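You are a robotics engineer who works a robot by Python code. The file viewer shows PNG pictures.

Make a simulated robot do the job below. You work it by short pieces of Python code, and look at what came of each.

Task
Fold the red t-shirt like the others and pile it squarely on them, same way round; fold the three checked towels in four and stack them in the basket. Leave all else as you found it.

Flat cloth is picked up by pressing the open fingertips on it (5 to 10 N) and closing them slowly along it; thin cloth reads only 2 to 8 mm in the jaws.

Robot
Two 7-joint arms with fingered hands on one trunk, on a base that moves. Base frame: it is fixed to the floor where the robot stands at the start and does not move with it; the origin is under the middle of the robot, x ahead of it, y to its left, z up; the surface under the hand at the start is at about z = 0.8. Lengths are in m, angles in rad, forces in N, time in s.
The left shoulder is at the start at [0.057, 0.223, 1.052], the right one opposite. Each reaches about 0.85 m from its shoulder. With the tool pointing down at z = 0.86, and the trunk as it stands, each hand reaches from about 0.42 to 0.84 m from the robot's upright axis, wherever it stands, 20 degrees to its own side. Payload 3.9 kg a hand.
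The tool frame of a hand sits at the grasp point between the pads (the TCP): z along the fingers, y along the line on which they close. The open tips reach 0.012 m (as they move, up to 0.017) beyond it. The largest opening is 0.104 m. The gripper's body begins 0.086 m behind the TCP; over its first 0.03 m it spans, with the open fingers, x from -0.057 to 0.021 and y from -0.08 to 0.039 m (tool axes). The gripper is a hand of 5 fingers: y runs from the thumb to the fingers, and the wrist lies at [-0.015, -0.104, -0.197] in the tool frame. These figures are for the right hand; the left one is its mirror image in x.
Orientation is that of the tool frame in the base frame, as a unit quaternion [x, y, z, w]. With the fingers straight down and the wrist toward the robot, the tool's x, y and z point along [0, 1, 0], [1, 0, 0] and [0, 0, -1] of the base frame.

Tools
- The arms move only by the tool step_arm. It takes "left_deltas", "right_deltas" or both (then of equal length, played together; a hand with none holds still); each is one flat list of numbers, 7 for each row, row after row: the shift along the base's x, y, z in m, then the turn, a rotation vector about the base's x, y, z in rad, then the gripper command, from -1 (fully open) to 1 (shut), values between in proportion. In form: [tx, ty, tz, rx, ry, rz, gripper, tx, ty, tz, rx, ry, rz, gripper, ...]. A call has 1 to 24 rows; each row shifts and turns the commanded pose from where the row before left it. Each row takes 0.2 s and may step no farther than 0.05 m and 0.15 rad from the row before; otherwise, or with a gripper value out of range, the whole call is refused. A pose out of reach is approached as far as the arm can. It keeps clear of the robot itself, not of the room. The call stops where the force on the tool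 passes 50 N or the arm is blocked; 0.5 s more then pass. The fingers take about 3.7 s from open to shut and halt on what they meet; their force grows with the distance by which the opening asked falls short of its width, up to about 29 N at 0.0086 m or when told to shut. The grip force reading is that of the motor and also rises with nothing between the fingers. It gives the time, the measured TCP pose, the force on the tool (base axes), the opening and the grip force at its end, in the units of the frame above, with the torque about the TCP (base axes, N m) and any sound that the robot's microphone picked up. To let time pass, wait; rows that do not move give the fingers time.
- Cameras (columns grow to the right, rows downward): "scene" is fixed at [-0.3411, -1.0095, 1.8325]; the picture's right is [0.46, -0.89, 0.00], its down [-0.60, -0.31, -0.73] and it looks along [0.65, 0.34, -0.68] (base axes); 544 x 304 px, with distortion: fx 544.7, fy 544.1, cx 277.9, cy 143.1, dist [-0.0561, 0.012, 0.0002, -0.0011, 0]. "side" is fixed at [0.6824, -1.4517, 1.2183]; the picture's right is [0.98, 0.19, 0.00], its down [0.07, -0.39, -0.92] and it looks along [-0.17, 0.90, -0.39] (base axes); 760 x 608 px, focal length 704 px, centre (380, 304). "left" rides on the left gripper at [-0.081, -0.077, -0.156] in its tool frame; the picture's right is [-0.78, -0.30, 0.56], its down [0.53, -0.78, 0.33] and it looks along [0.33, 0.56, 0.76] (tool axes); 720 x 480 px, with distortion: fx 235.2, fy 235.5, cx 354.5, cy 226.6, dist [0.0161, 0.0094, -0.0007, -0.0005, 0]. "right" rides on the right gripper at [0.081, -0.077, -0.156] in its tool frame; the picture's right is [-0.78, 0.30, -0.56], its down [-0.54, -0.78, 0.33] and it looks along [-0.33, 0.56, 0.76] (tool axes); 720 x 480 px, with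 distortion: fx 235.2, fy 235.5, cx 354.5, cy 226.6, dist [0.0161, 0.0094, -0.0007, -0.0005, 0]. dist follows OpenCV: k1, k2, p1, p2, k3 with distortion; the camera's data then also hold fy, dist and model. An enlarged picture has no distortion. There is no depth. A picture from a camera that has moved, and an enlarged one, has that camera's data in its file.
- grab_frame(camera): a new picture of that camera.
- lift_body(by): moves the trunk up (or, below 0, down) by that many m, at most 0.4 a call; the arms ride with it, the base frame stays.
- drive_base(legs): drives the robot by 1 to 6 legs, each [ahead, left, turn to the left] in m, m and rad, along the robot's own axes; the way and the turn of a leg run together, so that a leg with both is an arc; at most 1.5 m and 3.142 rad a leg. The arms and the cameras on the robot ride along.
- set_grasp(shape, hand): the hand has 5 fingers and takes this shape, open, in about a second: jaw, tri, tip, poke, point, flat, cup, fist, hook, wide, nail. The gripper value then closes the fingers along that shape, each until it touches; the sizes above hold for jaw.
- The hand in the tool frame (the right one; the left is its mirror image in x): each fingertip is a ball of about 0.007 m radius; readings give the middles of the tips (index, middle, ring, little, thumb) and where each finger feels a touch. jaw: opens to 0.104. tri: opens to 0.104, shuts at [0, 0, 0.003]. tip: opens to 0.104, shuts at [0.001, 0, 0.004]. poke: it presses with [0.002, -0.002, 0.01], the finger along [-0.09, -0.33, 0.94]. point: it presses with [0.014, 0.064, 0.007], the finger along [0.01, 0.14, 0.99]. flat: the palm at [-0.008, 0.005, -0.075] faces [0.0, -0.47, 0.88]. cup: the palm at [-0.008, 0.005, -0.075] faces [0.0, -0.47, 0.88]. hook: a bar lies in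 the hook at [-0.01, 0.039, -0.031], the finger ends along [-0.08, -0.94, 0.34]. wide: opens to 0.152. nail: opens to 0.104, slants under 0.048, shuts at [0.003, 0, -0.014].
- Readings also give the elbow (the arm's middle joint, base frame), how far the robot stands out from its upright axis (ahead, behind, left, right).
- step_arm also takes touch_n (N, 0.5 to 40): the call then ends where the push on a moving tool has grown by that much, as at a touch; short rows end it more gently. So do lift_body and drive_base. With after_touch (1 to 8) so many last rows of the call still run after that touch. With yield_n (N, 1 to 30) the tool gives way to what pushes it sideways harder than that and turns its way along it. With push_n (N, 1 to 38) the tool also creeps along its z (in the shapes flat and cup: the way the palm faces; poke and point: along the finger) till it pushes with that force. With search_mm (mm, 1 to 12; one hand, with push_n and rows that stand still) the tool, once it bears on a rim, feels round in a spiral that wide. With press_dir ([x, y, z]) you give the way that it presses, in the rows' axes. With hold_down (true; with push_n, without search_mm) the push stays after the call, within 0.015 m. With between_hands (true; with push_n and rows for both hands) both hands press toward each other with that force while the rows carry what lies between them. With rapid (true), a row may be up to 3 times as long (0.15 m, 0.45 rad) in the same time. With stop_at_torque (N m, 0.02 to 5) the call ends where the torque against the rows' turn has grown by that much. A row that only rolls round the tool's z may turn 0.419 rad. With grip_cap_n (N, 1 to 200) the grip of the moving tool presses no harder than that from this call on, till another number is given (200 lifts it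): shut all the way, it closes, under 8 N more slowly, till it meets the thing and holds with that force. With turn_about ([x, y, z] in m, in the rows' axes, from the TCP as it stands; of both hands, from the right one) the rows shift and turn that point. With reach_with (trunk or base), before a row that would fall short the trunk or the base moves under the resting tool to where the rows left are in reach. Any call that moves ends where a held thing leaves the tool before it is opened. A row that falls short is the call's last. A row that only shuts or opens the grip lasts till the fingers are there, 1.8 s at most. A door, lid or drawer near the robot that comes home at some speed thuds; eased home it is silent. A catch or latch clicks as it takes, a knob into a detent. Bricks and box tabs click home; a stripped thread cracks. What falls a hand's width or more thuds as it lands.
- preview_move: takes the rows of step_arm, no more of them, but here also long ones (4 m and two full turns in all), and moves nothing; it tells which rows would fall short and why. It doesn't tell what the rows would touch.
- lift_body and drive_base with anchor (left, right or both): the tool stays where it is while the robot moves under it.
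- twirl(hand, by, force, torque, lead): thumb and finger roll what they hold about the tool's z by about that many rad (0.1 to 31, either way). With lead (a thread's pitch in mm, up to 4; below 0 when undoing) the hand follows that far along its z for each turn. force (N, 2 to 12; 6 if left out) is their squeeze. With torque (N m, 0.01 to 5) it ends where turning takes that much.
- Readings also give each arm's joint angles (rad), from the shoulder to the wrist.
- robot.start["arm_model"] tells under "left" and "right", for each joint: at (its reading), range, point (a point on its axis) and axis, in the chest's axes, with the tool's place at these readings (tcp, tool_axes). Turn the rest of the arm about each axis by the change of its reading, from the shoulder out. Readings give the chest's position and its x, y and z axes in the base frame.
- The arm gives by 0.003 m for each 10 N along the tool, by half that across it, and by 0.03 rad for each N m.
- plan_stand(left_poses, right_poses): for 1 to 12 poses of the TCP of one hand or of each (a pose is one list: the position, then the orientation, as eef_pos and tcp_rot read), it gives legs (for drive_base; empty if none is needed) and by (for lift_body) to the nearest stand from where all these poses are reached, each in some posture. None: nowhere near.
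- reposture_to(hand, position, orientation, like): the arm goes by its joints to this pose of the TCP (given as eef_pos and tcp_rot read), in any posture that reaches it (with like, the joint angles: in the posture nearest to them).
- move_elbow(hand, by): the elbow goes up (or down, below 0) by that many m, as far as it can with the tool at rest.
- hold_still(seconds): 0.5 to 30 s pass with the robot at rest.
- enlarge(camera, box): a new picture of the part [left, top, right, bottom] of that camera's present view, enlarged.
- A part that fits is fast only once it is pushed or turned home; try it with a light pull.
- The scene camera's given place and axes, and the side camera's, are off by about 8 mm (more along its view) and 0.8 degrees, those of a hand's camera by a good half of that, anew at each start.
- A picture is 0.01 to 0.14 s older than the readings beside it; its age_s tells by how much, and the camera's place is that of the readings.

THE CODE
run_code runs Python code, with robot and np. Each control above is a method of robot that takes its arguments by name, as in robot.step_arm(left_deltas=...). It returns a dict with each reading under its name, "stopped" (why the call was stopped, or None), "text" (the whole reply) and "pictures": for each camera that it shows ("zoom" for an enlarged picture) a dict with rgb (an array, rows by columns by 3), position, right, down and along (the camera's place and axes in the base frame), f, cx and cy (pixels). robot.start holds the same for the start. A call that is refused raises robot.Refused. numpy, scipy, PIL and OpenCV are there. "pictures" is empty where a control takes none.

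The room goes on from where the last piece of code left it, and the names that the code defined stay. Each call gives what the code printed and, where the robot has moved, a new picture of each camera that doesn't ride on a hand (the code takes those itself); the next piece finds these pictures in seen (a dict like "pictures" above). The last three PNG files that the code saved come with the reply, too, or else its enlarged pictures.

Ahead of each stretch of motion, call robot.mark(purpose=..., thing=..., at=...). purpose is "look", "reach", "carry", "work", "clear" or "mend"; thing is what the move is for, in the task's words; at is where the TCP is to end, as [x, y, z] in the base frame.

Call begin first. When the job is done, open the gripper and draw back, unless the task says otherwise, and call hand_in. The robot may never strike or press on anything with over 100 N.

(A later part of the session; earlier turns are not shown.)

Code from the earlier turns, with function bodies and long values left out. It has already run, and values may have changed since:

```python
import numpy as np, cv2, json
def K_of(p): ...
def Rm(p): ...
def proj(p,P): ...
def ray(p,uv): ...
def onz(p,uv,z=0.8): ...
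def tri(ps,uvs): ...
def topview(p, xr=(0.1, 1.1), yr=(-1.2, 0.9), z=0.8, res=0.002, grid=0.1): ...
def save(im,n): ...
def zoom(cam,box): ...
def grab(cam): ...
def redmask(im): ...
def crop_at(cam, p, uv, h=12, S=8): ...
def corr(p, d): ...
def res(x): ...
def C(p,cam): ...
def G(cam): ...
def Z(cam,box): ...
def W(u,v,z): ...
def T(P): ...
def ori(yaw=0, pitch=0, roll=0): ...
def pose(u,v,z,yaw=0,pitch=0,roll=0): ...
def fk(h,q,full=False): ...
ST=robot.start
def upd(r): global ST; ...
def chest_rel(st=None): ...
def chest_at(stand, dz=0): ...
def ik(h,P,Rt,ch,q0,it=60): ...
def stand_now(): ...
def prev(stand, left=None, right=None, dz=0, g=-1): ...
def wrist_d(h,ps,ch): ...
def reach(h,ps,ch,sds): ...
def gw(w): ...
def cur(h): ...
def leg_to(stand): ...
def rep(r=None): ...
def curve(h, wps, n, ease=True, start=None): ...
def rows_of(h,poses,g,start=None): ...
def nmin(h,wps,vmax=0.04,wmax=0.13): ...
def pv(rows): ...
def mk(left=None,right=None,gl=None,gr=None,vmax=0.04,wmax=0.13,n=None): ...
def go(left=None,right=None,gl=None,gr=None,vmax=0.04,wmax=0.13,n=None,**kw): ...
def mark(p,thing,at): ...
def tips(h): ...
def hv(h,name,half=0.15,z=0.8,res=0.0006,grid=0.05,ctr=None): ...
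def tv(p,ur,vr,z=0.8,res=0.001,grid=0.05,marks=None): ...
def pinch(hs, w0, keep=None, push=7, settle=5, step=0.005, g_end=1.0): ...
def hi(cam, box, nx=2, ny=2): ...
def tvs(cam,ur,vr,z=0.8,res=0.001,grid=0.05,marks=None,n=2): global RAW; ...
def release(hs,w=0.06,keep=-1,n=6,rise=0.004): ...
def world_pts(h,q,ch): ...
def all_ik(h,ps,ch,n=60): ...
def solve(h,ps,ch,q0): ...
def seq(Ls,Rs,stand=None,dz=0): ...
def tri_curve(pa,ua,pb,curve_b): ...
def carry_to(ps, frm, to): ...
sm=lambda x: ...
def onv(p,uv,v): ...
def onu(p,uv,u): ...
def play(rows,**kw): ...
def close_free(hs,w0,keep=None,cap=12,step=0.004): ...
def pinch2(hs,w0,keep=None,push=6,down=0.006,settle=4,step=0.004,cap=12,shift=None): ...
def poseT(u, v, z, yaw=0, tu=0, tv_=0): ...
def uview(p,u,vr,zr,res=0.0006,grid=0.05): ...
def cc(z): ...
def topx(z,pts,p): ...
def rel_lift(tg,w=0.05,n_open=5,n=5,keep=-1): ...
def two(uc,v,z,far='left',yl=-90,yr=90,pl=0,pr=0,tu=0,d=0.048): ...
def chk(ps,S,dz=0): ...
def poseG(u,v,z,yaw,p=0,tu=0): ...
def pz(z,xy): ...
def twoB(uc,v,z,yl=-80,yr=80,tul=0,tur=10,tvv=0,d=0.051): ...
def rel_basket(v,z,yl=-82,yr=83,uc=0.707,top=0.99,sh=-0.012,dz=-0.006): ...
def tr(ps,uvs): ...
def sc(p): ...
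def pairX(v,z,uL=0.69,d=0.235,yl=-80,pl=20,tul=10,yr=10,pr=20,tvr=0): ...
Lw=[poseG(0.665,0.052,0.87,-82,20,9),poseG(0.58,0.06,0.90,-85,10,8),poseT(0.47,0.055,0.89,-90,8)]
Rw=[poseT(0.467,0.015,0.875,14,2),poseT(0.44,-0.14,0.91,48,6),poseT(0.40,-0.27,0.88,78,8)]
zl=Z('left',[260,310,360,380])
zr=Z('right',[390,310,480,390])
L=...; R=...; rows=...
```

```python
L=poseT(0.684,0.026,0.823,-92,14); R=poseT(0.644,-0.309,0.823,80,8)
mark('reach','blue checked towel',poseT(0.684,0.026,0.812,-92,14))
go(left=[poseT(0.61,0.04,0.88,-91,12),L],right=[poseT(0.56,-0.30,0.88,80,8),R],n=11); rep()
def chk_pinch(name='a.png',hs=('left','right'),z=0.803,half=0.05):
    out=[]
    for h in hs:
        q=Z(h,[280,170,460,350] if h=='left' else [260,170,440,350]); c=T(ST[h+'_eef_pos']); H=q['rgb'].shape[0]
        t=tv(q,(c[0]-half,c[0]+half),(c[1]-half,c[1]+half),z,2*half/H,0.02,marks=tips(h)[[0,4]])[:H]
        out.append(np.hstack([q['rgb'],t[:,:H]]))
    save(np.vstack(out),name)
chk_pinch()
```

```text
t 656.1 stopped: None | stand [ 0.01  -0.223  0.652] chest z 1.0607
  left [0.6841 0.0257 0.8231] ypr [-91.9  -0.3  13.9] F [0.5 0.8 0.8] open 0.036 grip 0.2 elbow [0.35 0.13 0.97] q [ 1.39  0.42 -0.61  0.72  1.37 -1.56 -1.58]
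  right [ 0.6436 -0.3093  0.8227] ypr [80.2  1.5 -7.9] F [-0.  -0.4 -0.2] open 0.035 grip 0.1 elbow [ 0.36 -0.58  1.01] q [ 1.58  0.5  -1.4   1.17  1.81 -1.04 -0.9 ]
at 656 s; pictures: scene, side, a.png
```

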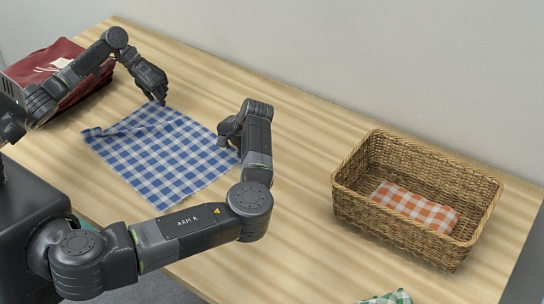

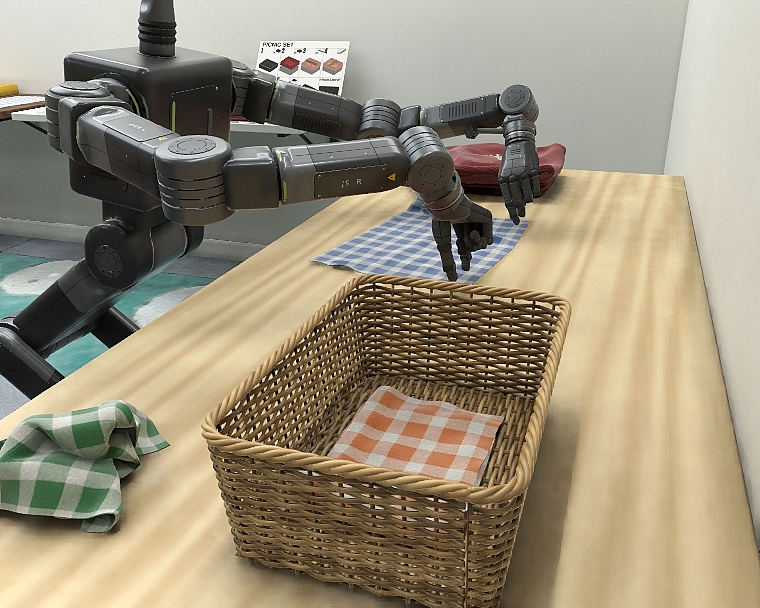

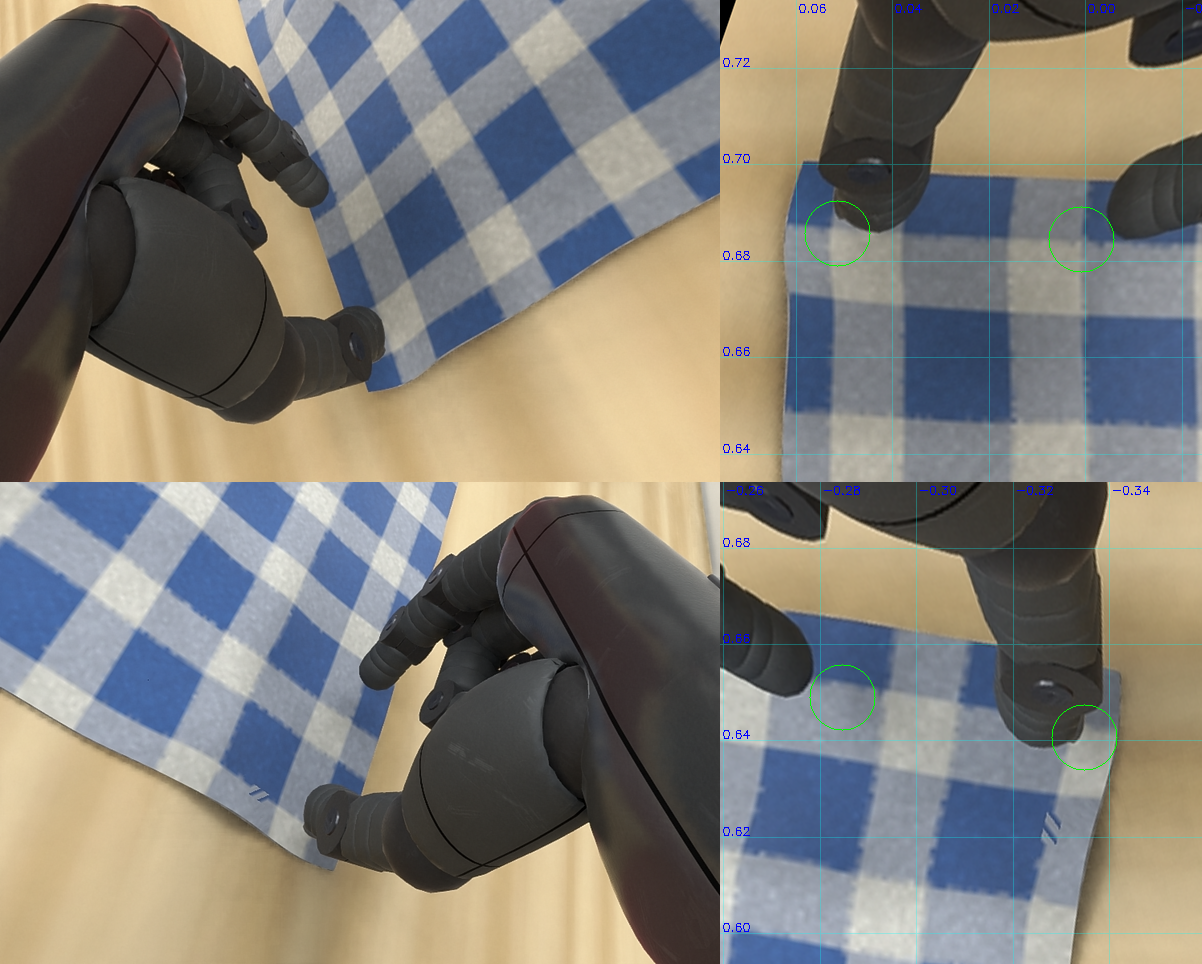

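```python
pinch2(('left','right'),{'left':0.036,'right':0.036},{'left':1,'right':1},push=6,down=0.009,cap=11,shift={'left':(-0.002,0),'right':(0,0.001)})
chk_pinch()
```

```text
t 657.8 stopped: None | stand [ 0.01  -0.223  0.652] chest z 1.0607
  left [0.6826 0.0244 0.8129] ypr [-91.9  -0.1  13.9] F [-1.   1.6  6.5] open 0.033 grip 0.0 elbow [0.35 0.13 0.96] q [ 1.37  0.42 -0.6   0.72  1.37 -1.54 -1.6 ]
  right [ 0.644  -0.3079  0.8126] ypr [80.2  1.4 -8.1] F [-0.3 -1.6  4.9] open 0.0383 grip 0.0 elbow [ 0.36 -0.58  1.01] q [ 1.56  0.49 -1.4   1.15  1.8  -1.03 -0.91]
   left_touch [[-0.0031, 0.0264, 0.0128], None, None, None, None]
   right_touch [None, None, None, None, [0.0031, -0.0298, 0.0115]]
t 660.7 stopped: None | stand [ 0.01  -0.223  0.537] chest z 1.0608
  left [0.6828 0.0086 0.8117] ypr [-91.9  -0.4  14.1] F [2.3 1.6 5.7] open 0.0092 grip 10.5 elbow [0.35 0.12 0.96] q [ 1.35  0.4  -0.61  0.75  1.35 -1.53 -1.56]
  right [ 0.6468 -0.2917  0.8121] ypr [80.2  1.6 -8.1] F [-1.3 -1.4  7. ] open 0.0056 grip 10.5 elbow [ 0.36 -0.57  1.  ] q [ 1.56  0.45 -1.39  1.13  1.79 -1.02 -0.9 ]
   left_touch [[-0.0051, 0.0059, 0.011], None, None, None, [-0.0029, -0.012, 0.0109]]
   right_touch [None, None, None, None, [0.0022, -0.0121, 0.011]]
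at 661 s; pictures: scene, side, a.png
```

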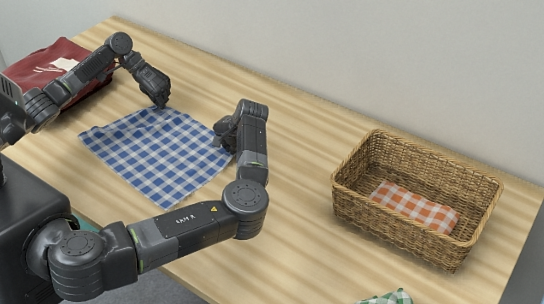

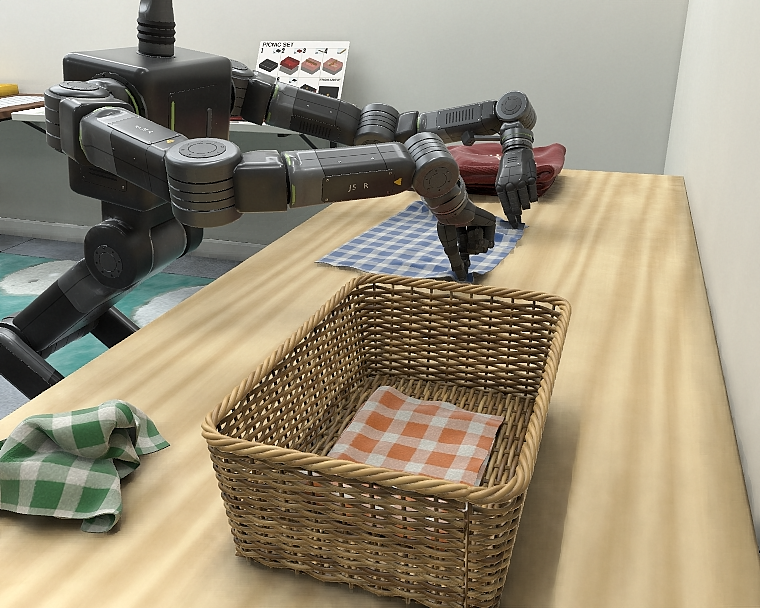

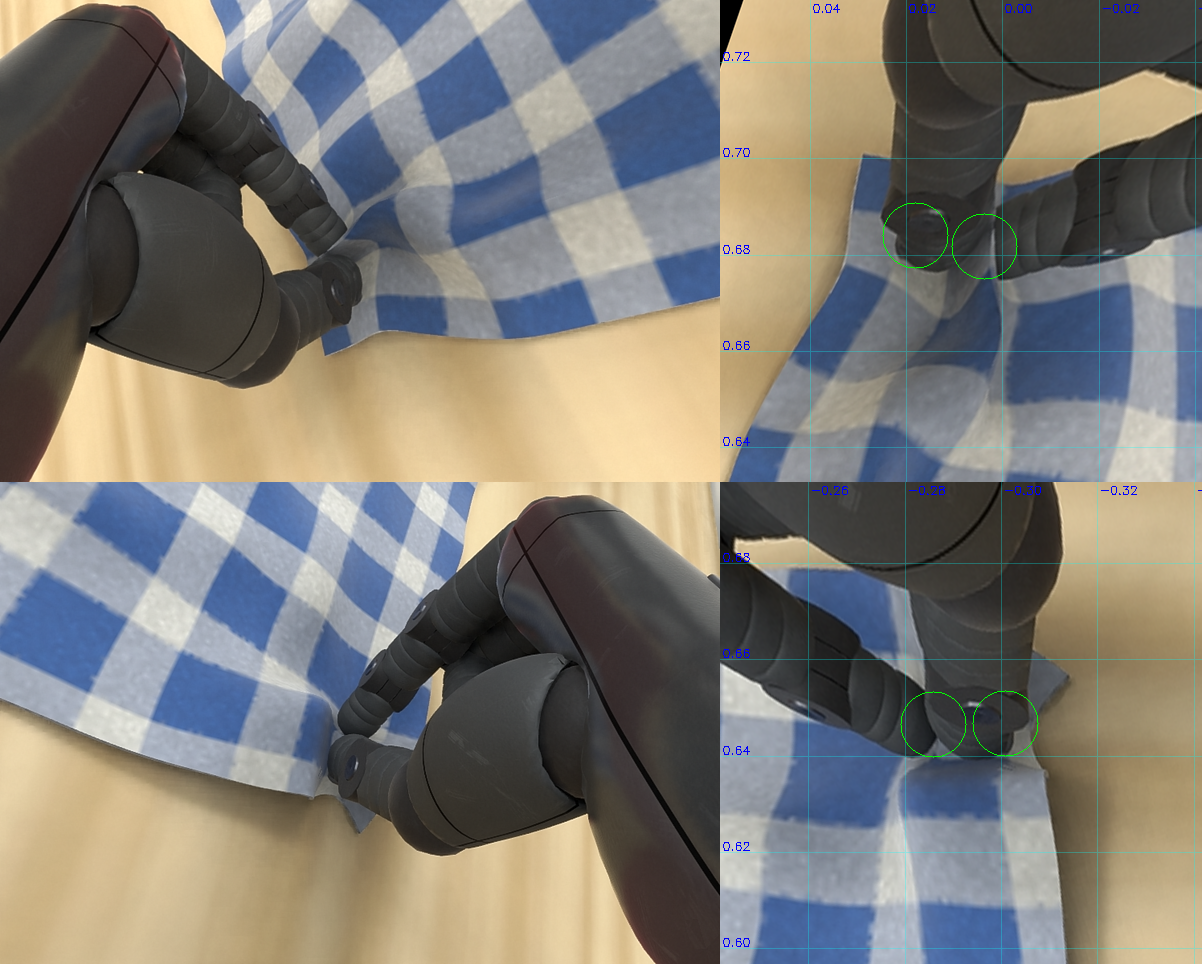

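```python
a=Z('left',[325,225,415,305])['rgb']; b=Z('right',[305,235,395,315])['rgb']
save(np.hstack([a,b]),'a.png'); save(Z('side',[430,190,560,294])['rgb'],'b.png')
save(tvs('scene',(0.33,0.76),(-0.42,0.14),0.803,0.0007),'c.png'); print(tips('left')[[0,4]],tips('right')[[0,4]])
```

```text
[[0.68162483 0.00374567 0.80955115]
 [0.68389572 0.01807597 0.80990567]] [[ 0.64638982 -0.28594229  0.80883565]
 [ 0.6466883  -0.30094255  0.80973192]]
at 661 s; pictures: a.png, b.png, c.png
```

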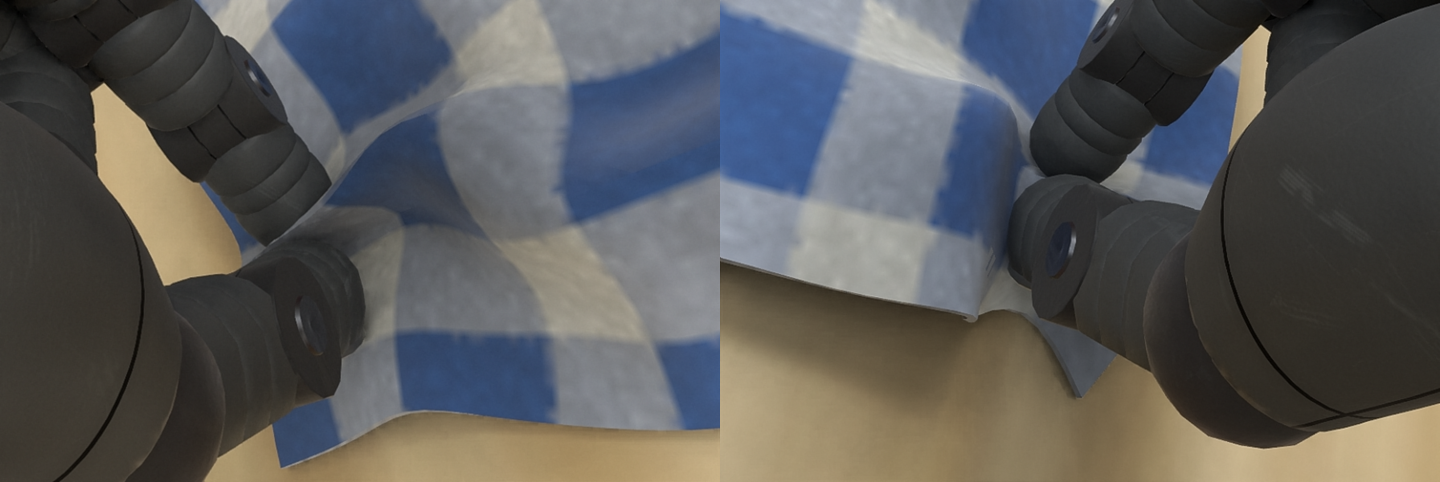

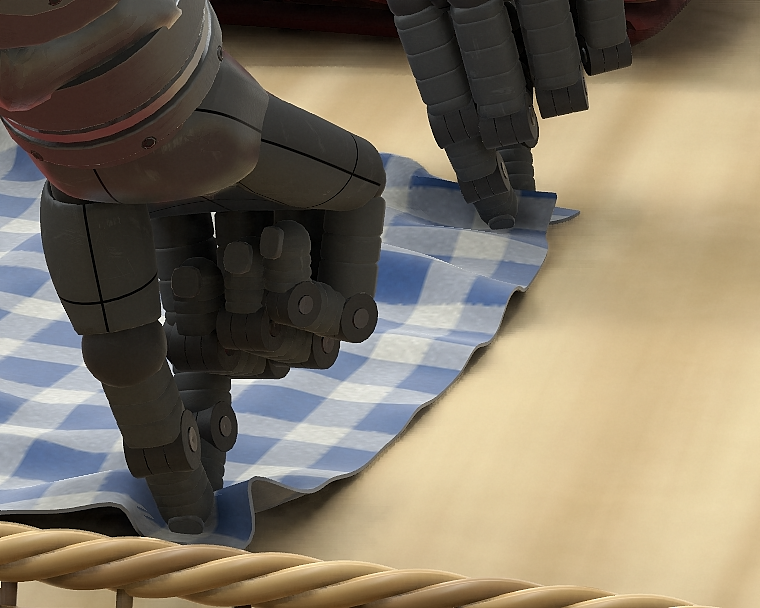

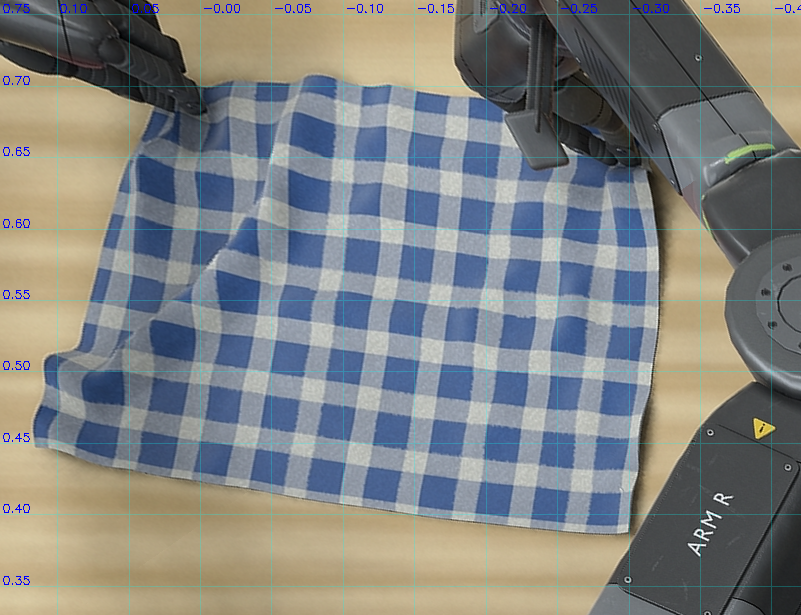

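```python
mark('mend','blue checked towel',pose(0.649,-0.279,0.812,80,-1,-4))
go(right=[pose(0.6468,-0.290,0.820,80,0.5,-7),pose(0.649,-0.279,0.823,80,-1,-4)],gr=gw(0.038),n=7); rep()
chk_pinch(hs=('right',))
```

```text
t 662.6 stopped: None | stand [ 0.01  -0.223  0.652] chest z 1.0607
  left [0.683  0.0088 0.8117] ypr [-91.9  -0.3  14. ] F [1.5 0.8 6. ] open 0.0096 grip 11.4 elbow [0.35 0.12 0.96] q [ 1.35  0.4  -0.6   0.76  1.35 -1.53 -1.55]
  right [ 0.6486 -0.2789  0.8201] ypr [79.9 -1.3 -3.5] F [ 0.2 -0.3  0. ] open 0.0399 grip 0.1 elbow [ 0.37 -0.54  1.01] q [ 1.59  0.36 -1.4   1.    1.81 -1.13 -0.88]
   left_touch [[-0.0067, 0.0055, 0.0097], None, None, None, [-0.0044, -0.0121, 0.0114]]
at 663 s; pictures: scene, side, a.png
```

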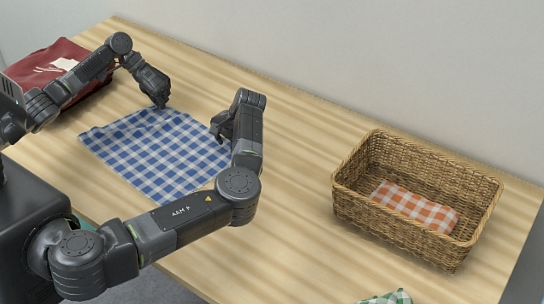

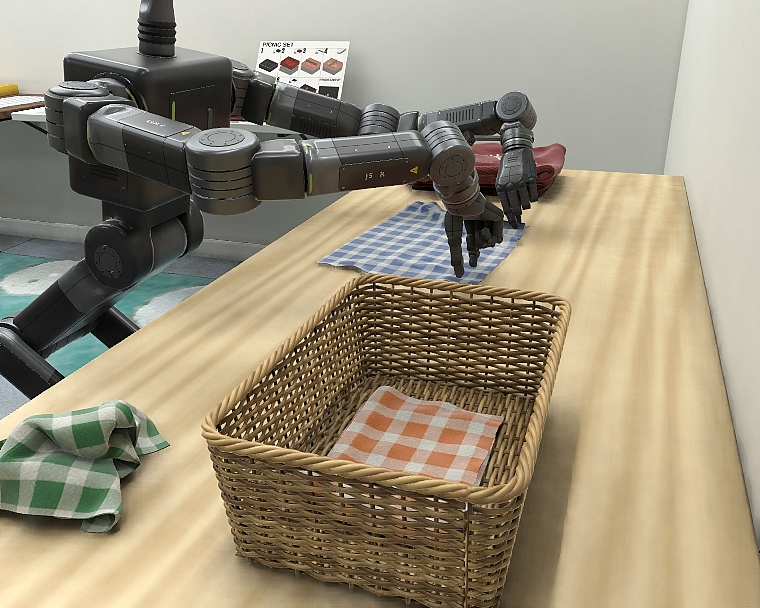

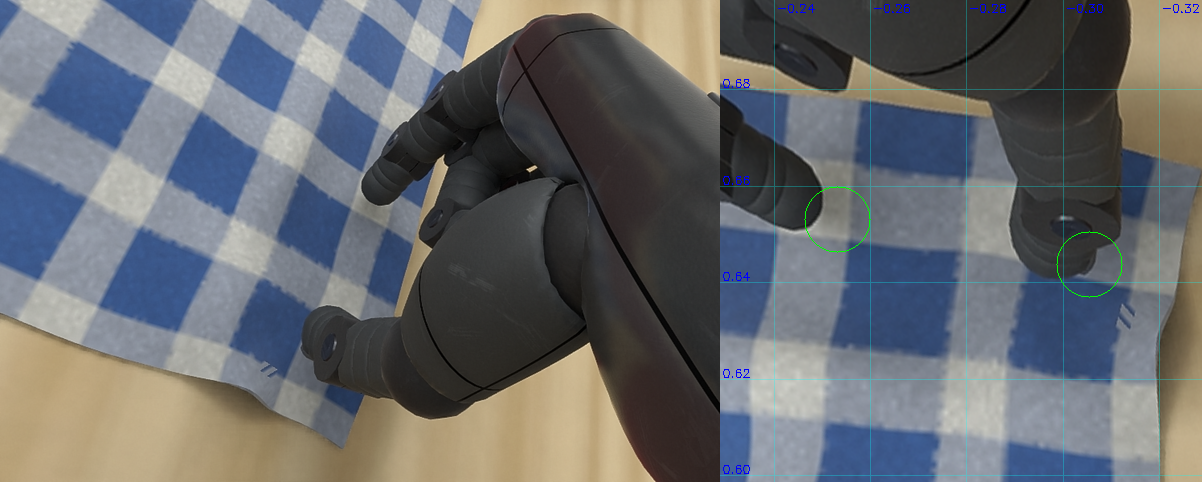

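```python
pinch2(('right',),{'right':0.04},{'right':1},push=7,down=0.004,cap=11,shift={'right':(0.006,-0.012)})
a=Z('right',[290,215,410,325])['rgb']
save(a,'a.png'); save(Z('side',[420,200,540,296])['rgb'],'b.png'); print(tips('right')[[0,4]])
```

```text
t 664.3 stopped: None | stand [ 0.01  -0.223  0.652] chest z 1.0608
  left [0.6827 0.0089 0.8117] ypr [-91.9  -0.3  14. ] F [1.3 1.4 6.1] open 0.0096 grip 10.6 elbow [0.35 0.12 0.96] q [ 1.35  0.4  -0.6   0.76  1.35 -1.53 -1.55]
  right [ 0.6559 -0.2903  0.8117] ypr [79.8 -0.8 -3.7] F [-0.1  1.4  6.3] open 0.0297 grip 1.9 elbow [ 0.37 -0.54  1.01] q [ 1.57  0.36 -1.38  0.95  1.83 -1.13 -0.94]
   left_touch [[-0.0061, 0.0059, 0.0103], None, None, None, [-0.0037, -0.0118, 0.0102]]
   right_touch [[0.0033, 0.0203, 0.0111], None, None, None, None]
t 667.0 stopped: None | stand [ 0.01  -0.223  0.652] chest z 1.0608
  left [0.6827 0.0088 0.8117] ypr [-91.8  -0.3  14. ] F [1.6 1.3 5.7] open 0.0096 grip 10.9 elbow [0.35 0.12 0.96] q [ 1.35  0.4  -0.6   0.76  1.35 -1.53 -1.56]
  right [ 0.6597 -0.2748  0.8115] ypr [79.8 -1.1 -3.7] F [-0.1 -1.9  7.5] open 0.0119 grip 11.9 elbow [ 0.38 -0.52  1.01] q [ 1.58  0.31 -1.38  0.9   1.81 -1.13 -0.93]
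   left_touch [[-0.0061, 0.0063, 0.0103], None, None, None, [-0.0035, -0.0116, 0.0115]]
[[ 0.65911461 -0.26639578  0.80919932]
 [ 0.65706254 -0.28185096  0.81066092]]
at 667 s; pictures: scene, side, a.png, b.png
```

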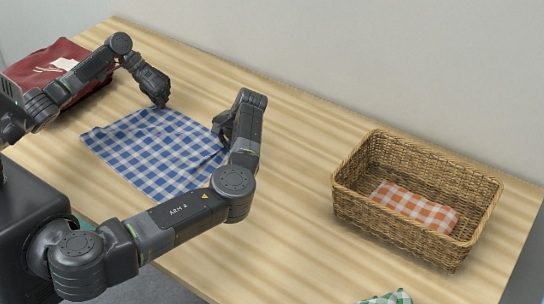

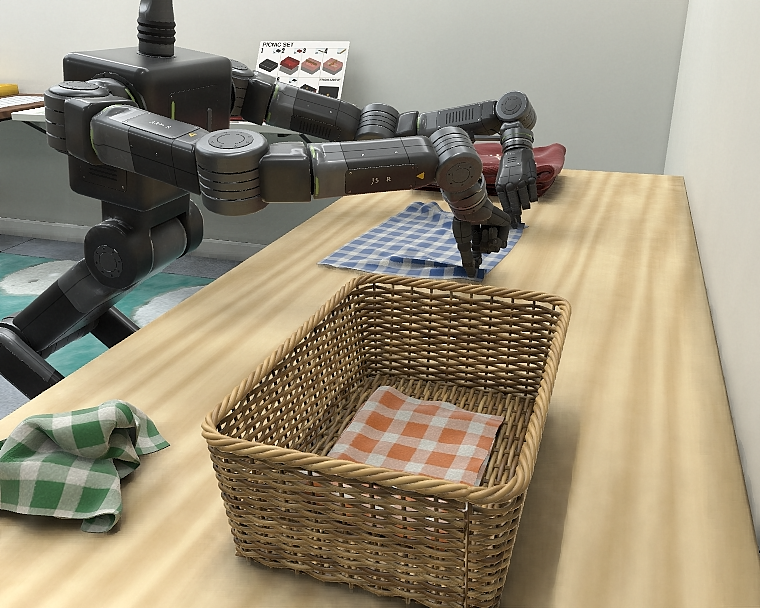

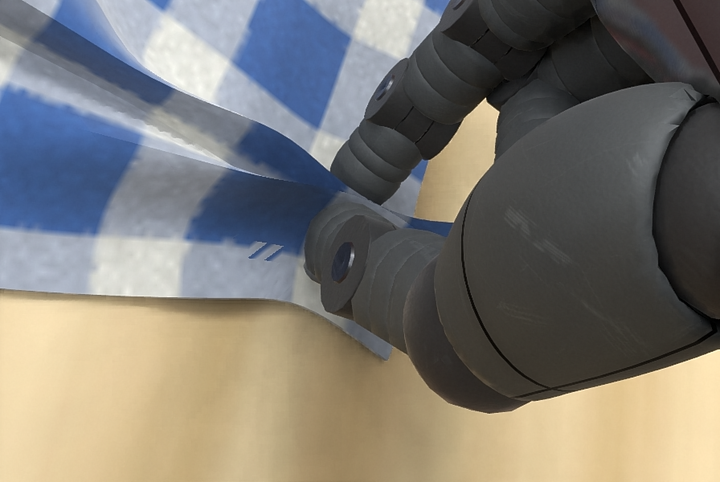

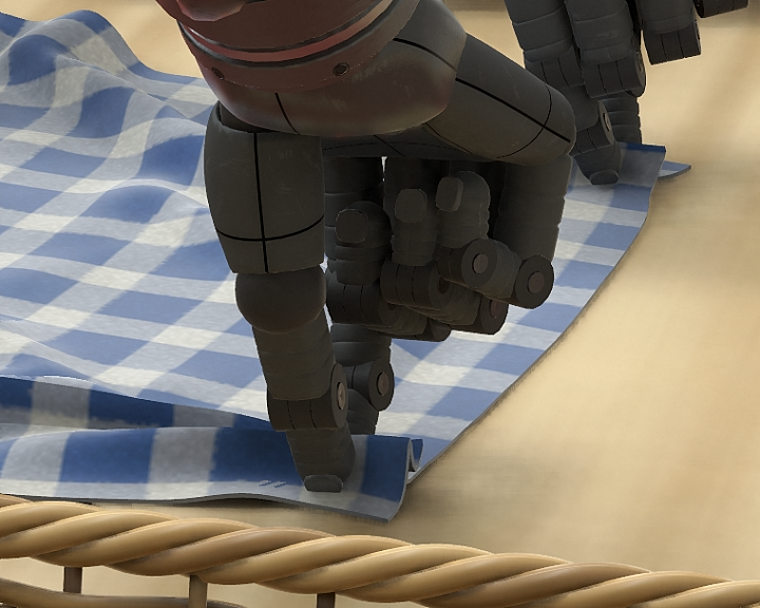

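```python
Lw=[poseT(0.675,0.004,0.87,-90,16),poseT(0.655,-0.025,1.0,-80,24),poseT(0.64,-0.05,1.10,-72,30)]
Rw=[poseT(0.656,-0.281,0.87,80,8),poseT(0.646,-0.314,1.0,76,20),poseT(0.64,-0.342,1.10,72,30)]
mark('work','blue checked towel',Lw[-1])
go(left=Lw,right=Rw,n=14); rep()
save(Z('scene',[60,10,280,200])['rgb'],'a.png'); save(np.hstack([G('left')['rgb'],G('right')['rgb']]),'b.png')
```

```text
t 671.0 stopped: None | stand [ 0.01  -0.223  0.652] chest z 1.0603
  left [ 0.64   -0.0492  1.0967] ypr [-74.7   9.   28.5] F [0.7 0.4 0.4] open 0.0073 grip 4.6 elbow [0.36 0.15 1.03] q [ 1.58  0.48 -0.5   1.4   1.26 -1.58 -0.76]
  right [ 0.6386 -0.3408  1.0952] ypr [ 74.3   9.  -28.9] F [ 0.2  0.  -0.4] open 0.0086 grip 11.3 elbow [ 0.33 -0.63  1.12] q [ 1.96  0.67 -1.26  1.44  1.66 -1.11 -0.6 ]
at 672 s; pictures: scene, side, a.png, b.png
```

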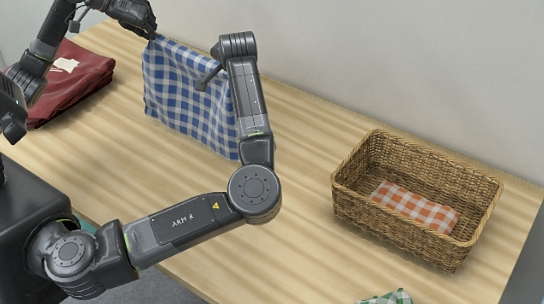

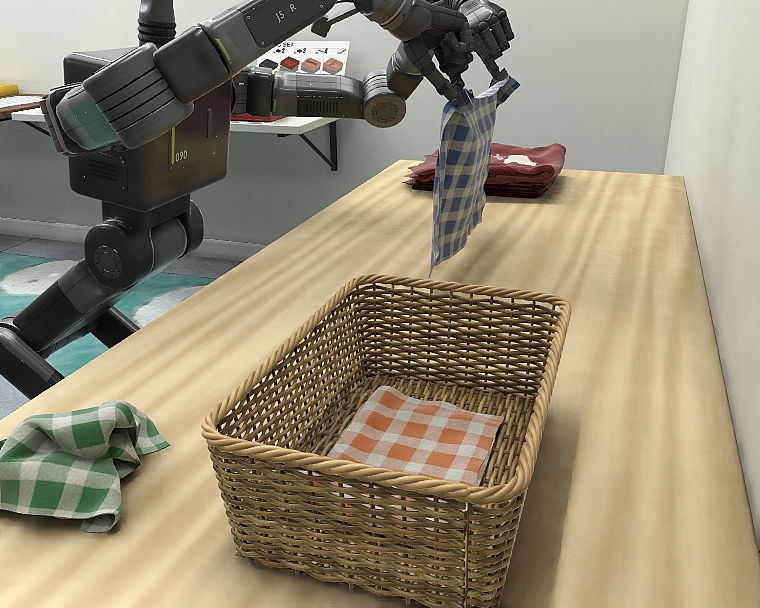

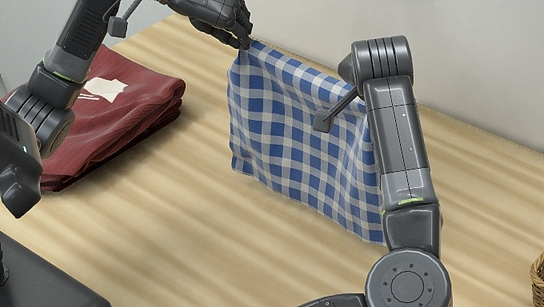

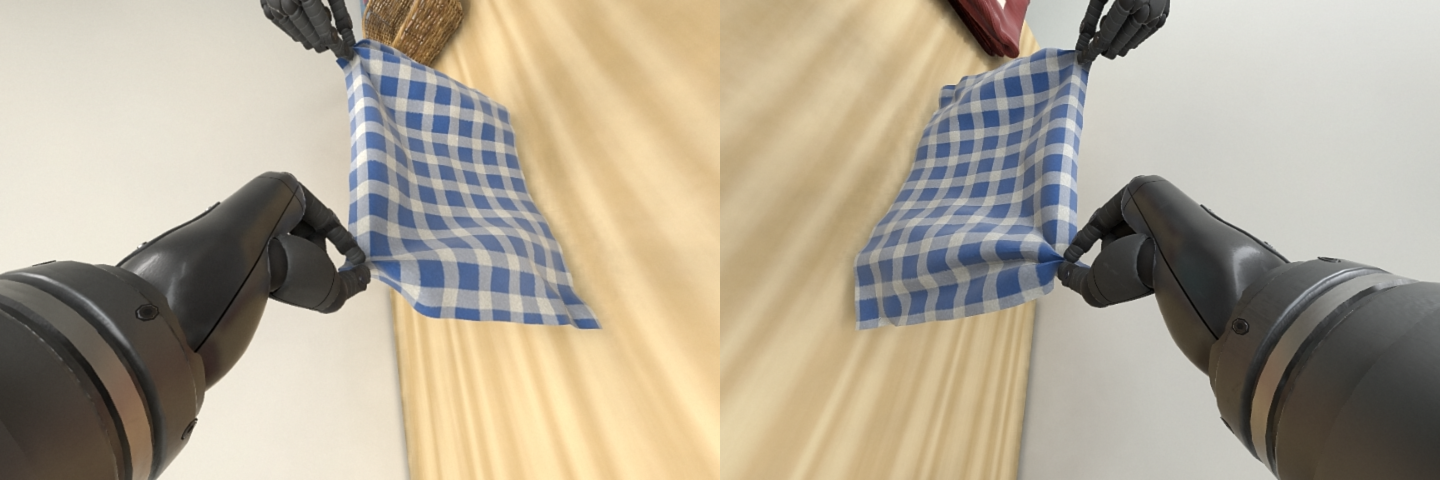

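```python
pl=G('left'); pr=G('right'); psc=G('scene'); psd=G('side')
print('left bottom',tr([pl,pr],[(600,328),(221,86)]),tr([pl,psc],[(600,328),(145,113)]))
print('right bottom',tr([pr,psd],[(137,329),(429,278)]))
a=Z('left',[320,225,420,315])['rgb']; b=Z('right',[300,225,400,315])['rgb']; save(np.hstack([a,b]),'a.png')
save(Z('side',[390,70,560,290])['rgb'],'b.png'); rep()
```

```text
left bottom (array([ 6.078e-01, -4.000e-04,  8.332e-01]), array([1. , 0.5])) (array([ 0.6111, -0.0016,  0.8315]), array([5.2, 1.2]))
right bottom (array([ 0.6218, -0.3926,  0.8375]), array([4.6, 2.3]))
t 671.0 stopped: None | stand [ 0.01  -0.223  0.652] chest z 1.0603
  left [ 0.64   -0.0492  1.0967] ypr [-74.7   9.   28.5] F [0.7 0.4 0.4] open 0.0073 grip 4.6 elbow [0.36 0.15 1.03] q [ 1.58  0.48 -0.5   1.4   1.26 -1.58 -0.76]
  right [ 0.6386 -0.3408  1.0952] ypr [ 74.3   9.  -28.9] F [ 0.2  0.  -0.4] open 0.0086 grip 11.3 elbow [ 0.33 -0.63  1.12] q [ 1.96  0.67 -1.26  1.44  1.66 -1.11 -0.6 ]
at 674 s; pictures: a.png, b.png
```

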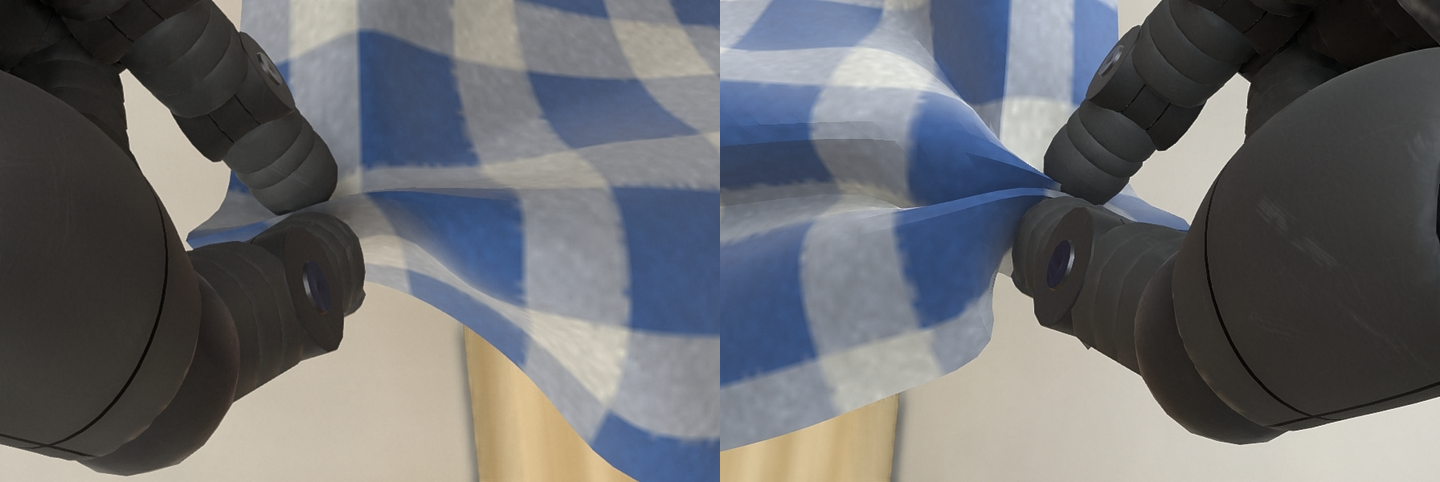

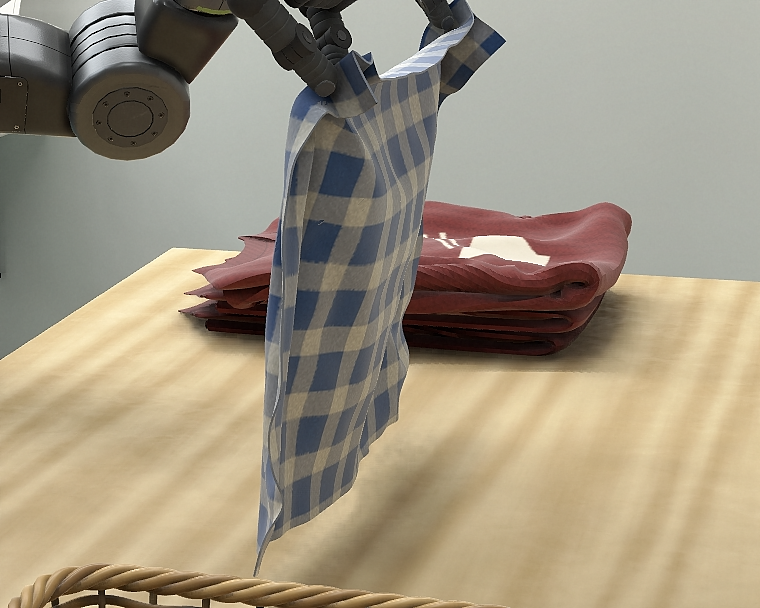

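```python
vl,vr=-0.051,-0.339
pts=[(0.632,1.066,72,29),(0.578,1.035,73,27),(0.48,0.94,77,22),(0.39,0.885,80,18)]
Lw=[poseT(u,vl,z,-y,t) for u,z,y,t in pts]; Rw=[poseT(u,vr,z,y,t) for u,z,y,t in pts]
go(left=Lw,right=Rw,n=18); rep()
save(tvs('scene',(0.33,0.70),(-0.44,0.06),0.803,0.0007),'a.png'); save(np.hstack([G('left')['rgb'],G('right')['rgb']]),'b.png'); save(Z('side',[280,130,540,300])['rgb'],'c.png')
```

```text
t 677.7 stopped: None | stand [ 0.01  -0.223  0.652] chest z 1.0615
  left [ 0.3896 -0.0517  0.8848] ypr [-80.4   2.9  17.7] F [0.5 0.9 0.4] open 0.0046 grip 4.8 elbow [0.19 0.26 0.89] q [ 0.74  0.9  -0.3   2.4   1.41 -1.47 -0.44]
  right [ 0.3894 -0.3396  0.8843] ypr [ 80.4   3.  -17.6] F [ 0.3 -0.4 -0.2] open 0.0086 grip 10.9 elbow [ 0.22 -0.73  1.04] q [ 1.62  1.12 -1.38  2.42  1.4  -0.94 -0.14]
at 678 s; pictures: scene, side, a.png, b.png, c.png
```

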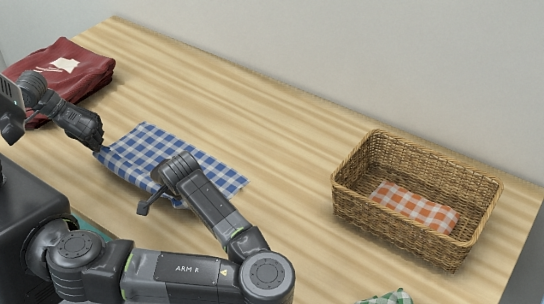

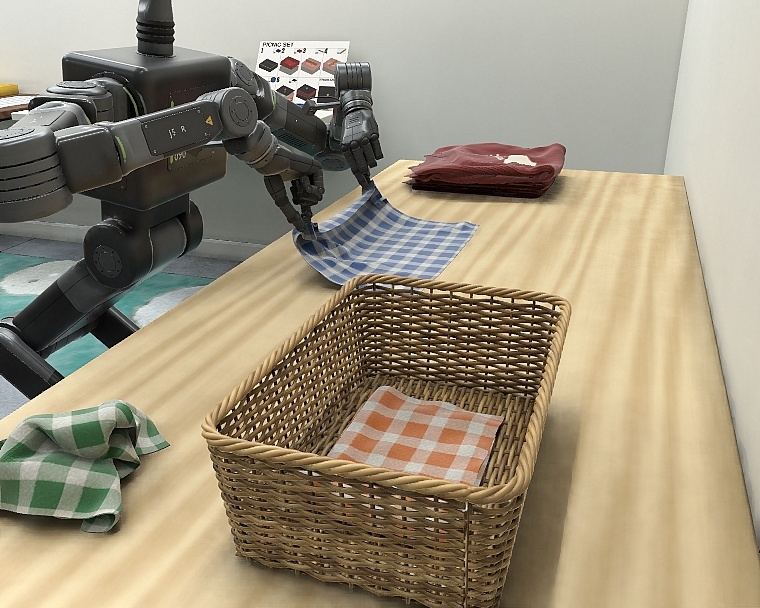

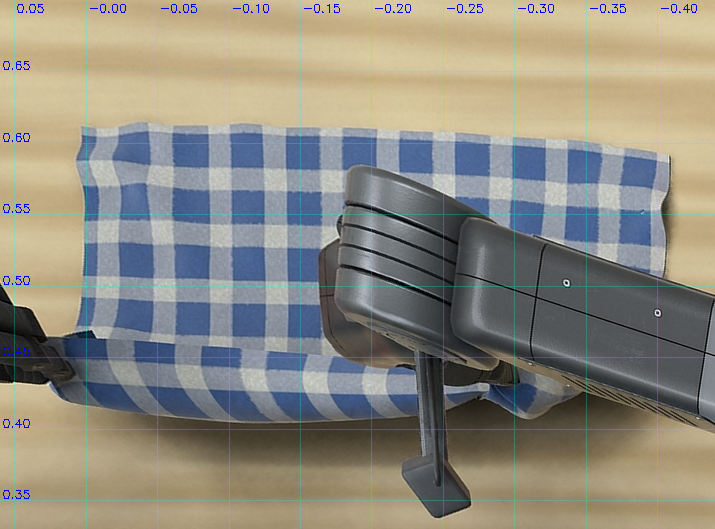

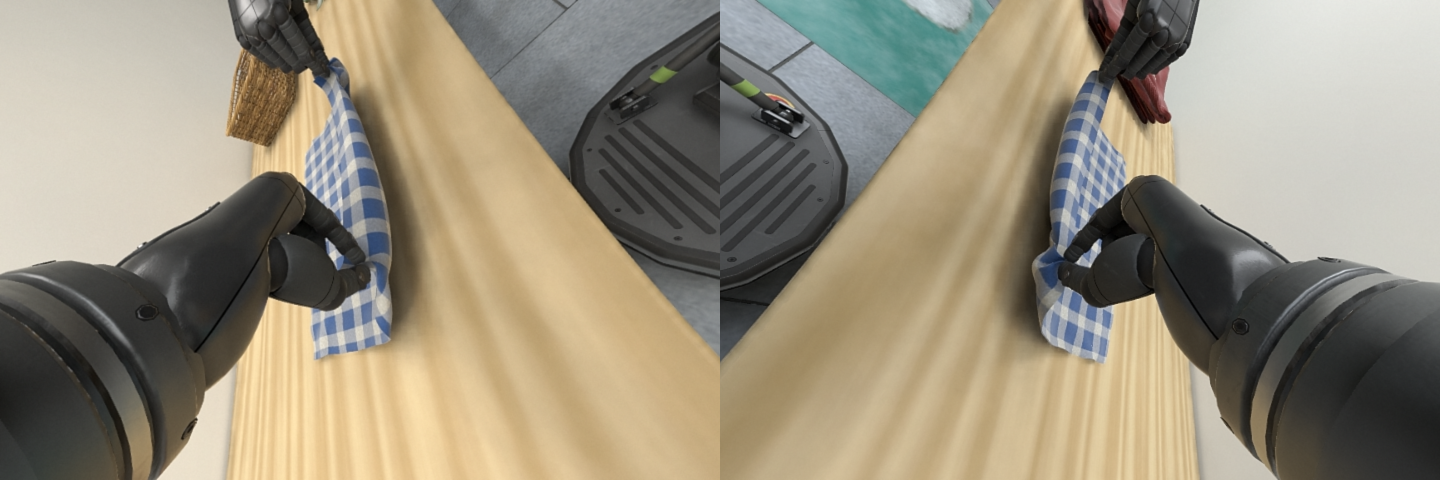

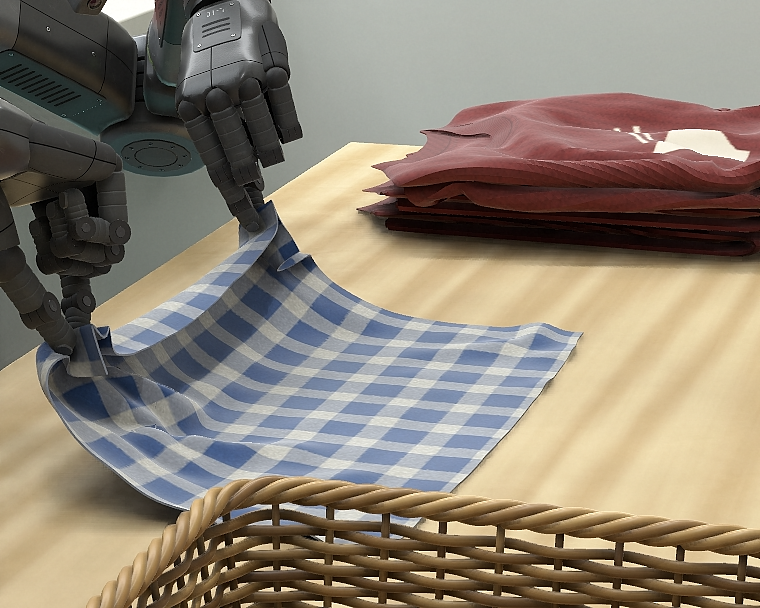

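```python
pl=G('left'); pr=G('right')
print(T(onz(pl,(315,359),0.803)),T(onz(pr,(384,362),0.803)))
def pr2(ul,ur,z,y,t,vl=-0.054,vr=-0.343): return poseT(ul,vl,z,-y-2,t),poseT(ur,vr,z,y-2,t)
pts=[pr2(0.432,0.425,0.907,82,16,-0.052,-0.34),pr2(0.488,0.475,0.912,85,14,-0.052,-0.34),pr2(0.55,0.535,0.878,88,12,-0.052,-0.34),pr2(0.586,0.571,0.843,89,10,-0.052,-0.34)]
go(left=[p[0] for p in pts],right=[p[1] for p in pts],n=14); rep()
save(tvs('scene',(0.40,0.70),(-0.44,0.06),0.803,0.0007),'a.png'); chk_pinch('b.png',half=0.07); save(Z('side',[380,170,520,290])['rgb'],'c.png')
```

```text
[[0.60504382 0.00170566 0.803     ]] [[ 0.58225255 -0.39886601  0.803     ]]
t 681.1 stopped: None | stand [ 0.01  -0.223  0.652] chest z 1.0605
  left [ 0.5866 -0.0518  0.8432] ypr [-90.6  -0.4  10.1] F [0.9 0.9 0.4] open 0.0046 grip 5.0 elbow [0.31 0.16 0.91] q [ 1.17  0.53 -0.6   1.41  1.41 -1.59 -1.05]
  right [ 0.5715 -0.3392  0.8438] ypr [ 87.    0.9 -10.2] F [ 0.3 -0.4  0.1] open 0.0086 grip 11.5 elbow [ 0.32 -0.65  1.02] q [ 1.58  0.74 -1.39  1.54  1.8  -1.05 -0.86]
at 681 s; pictures: scene, side, a.png, b.png, c.png
```

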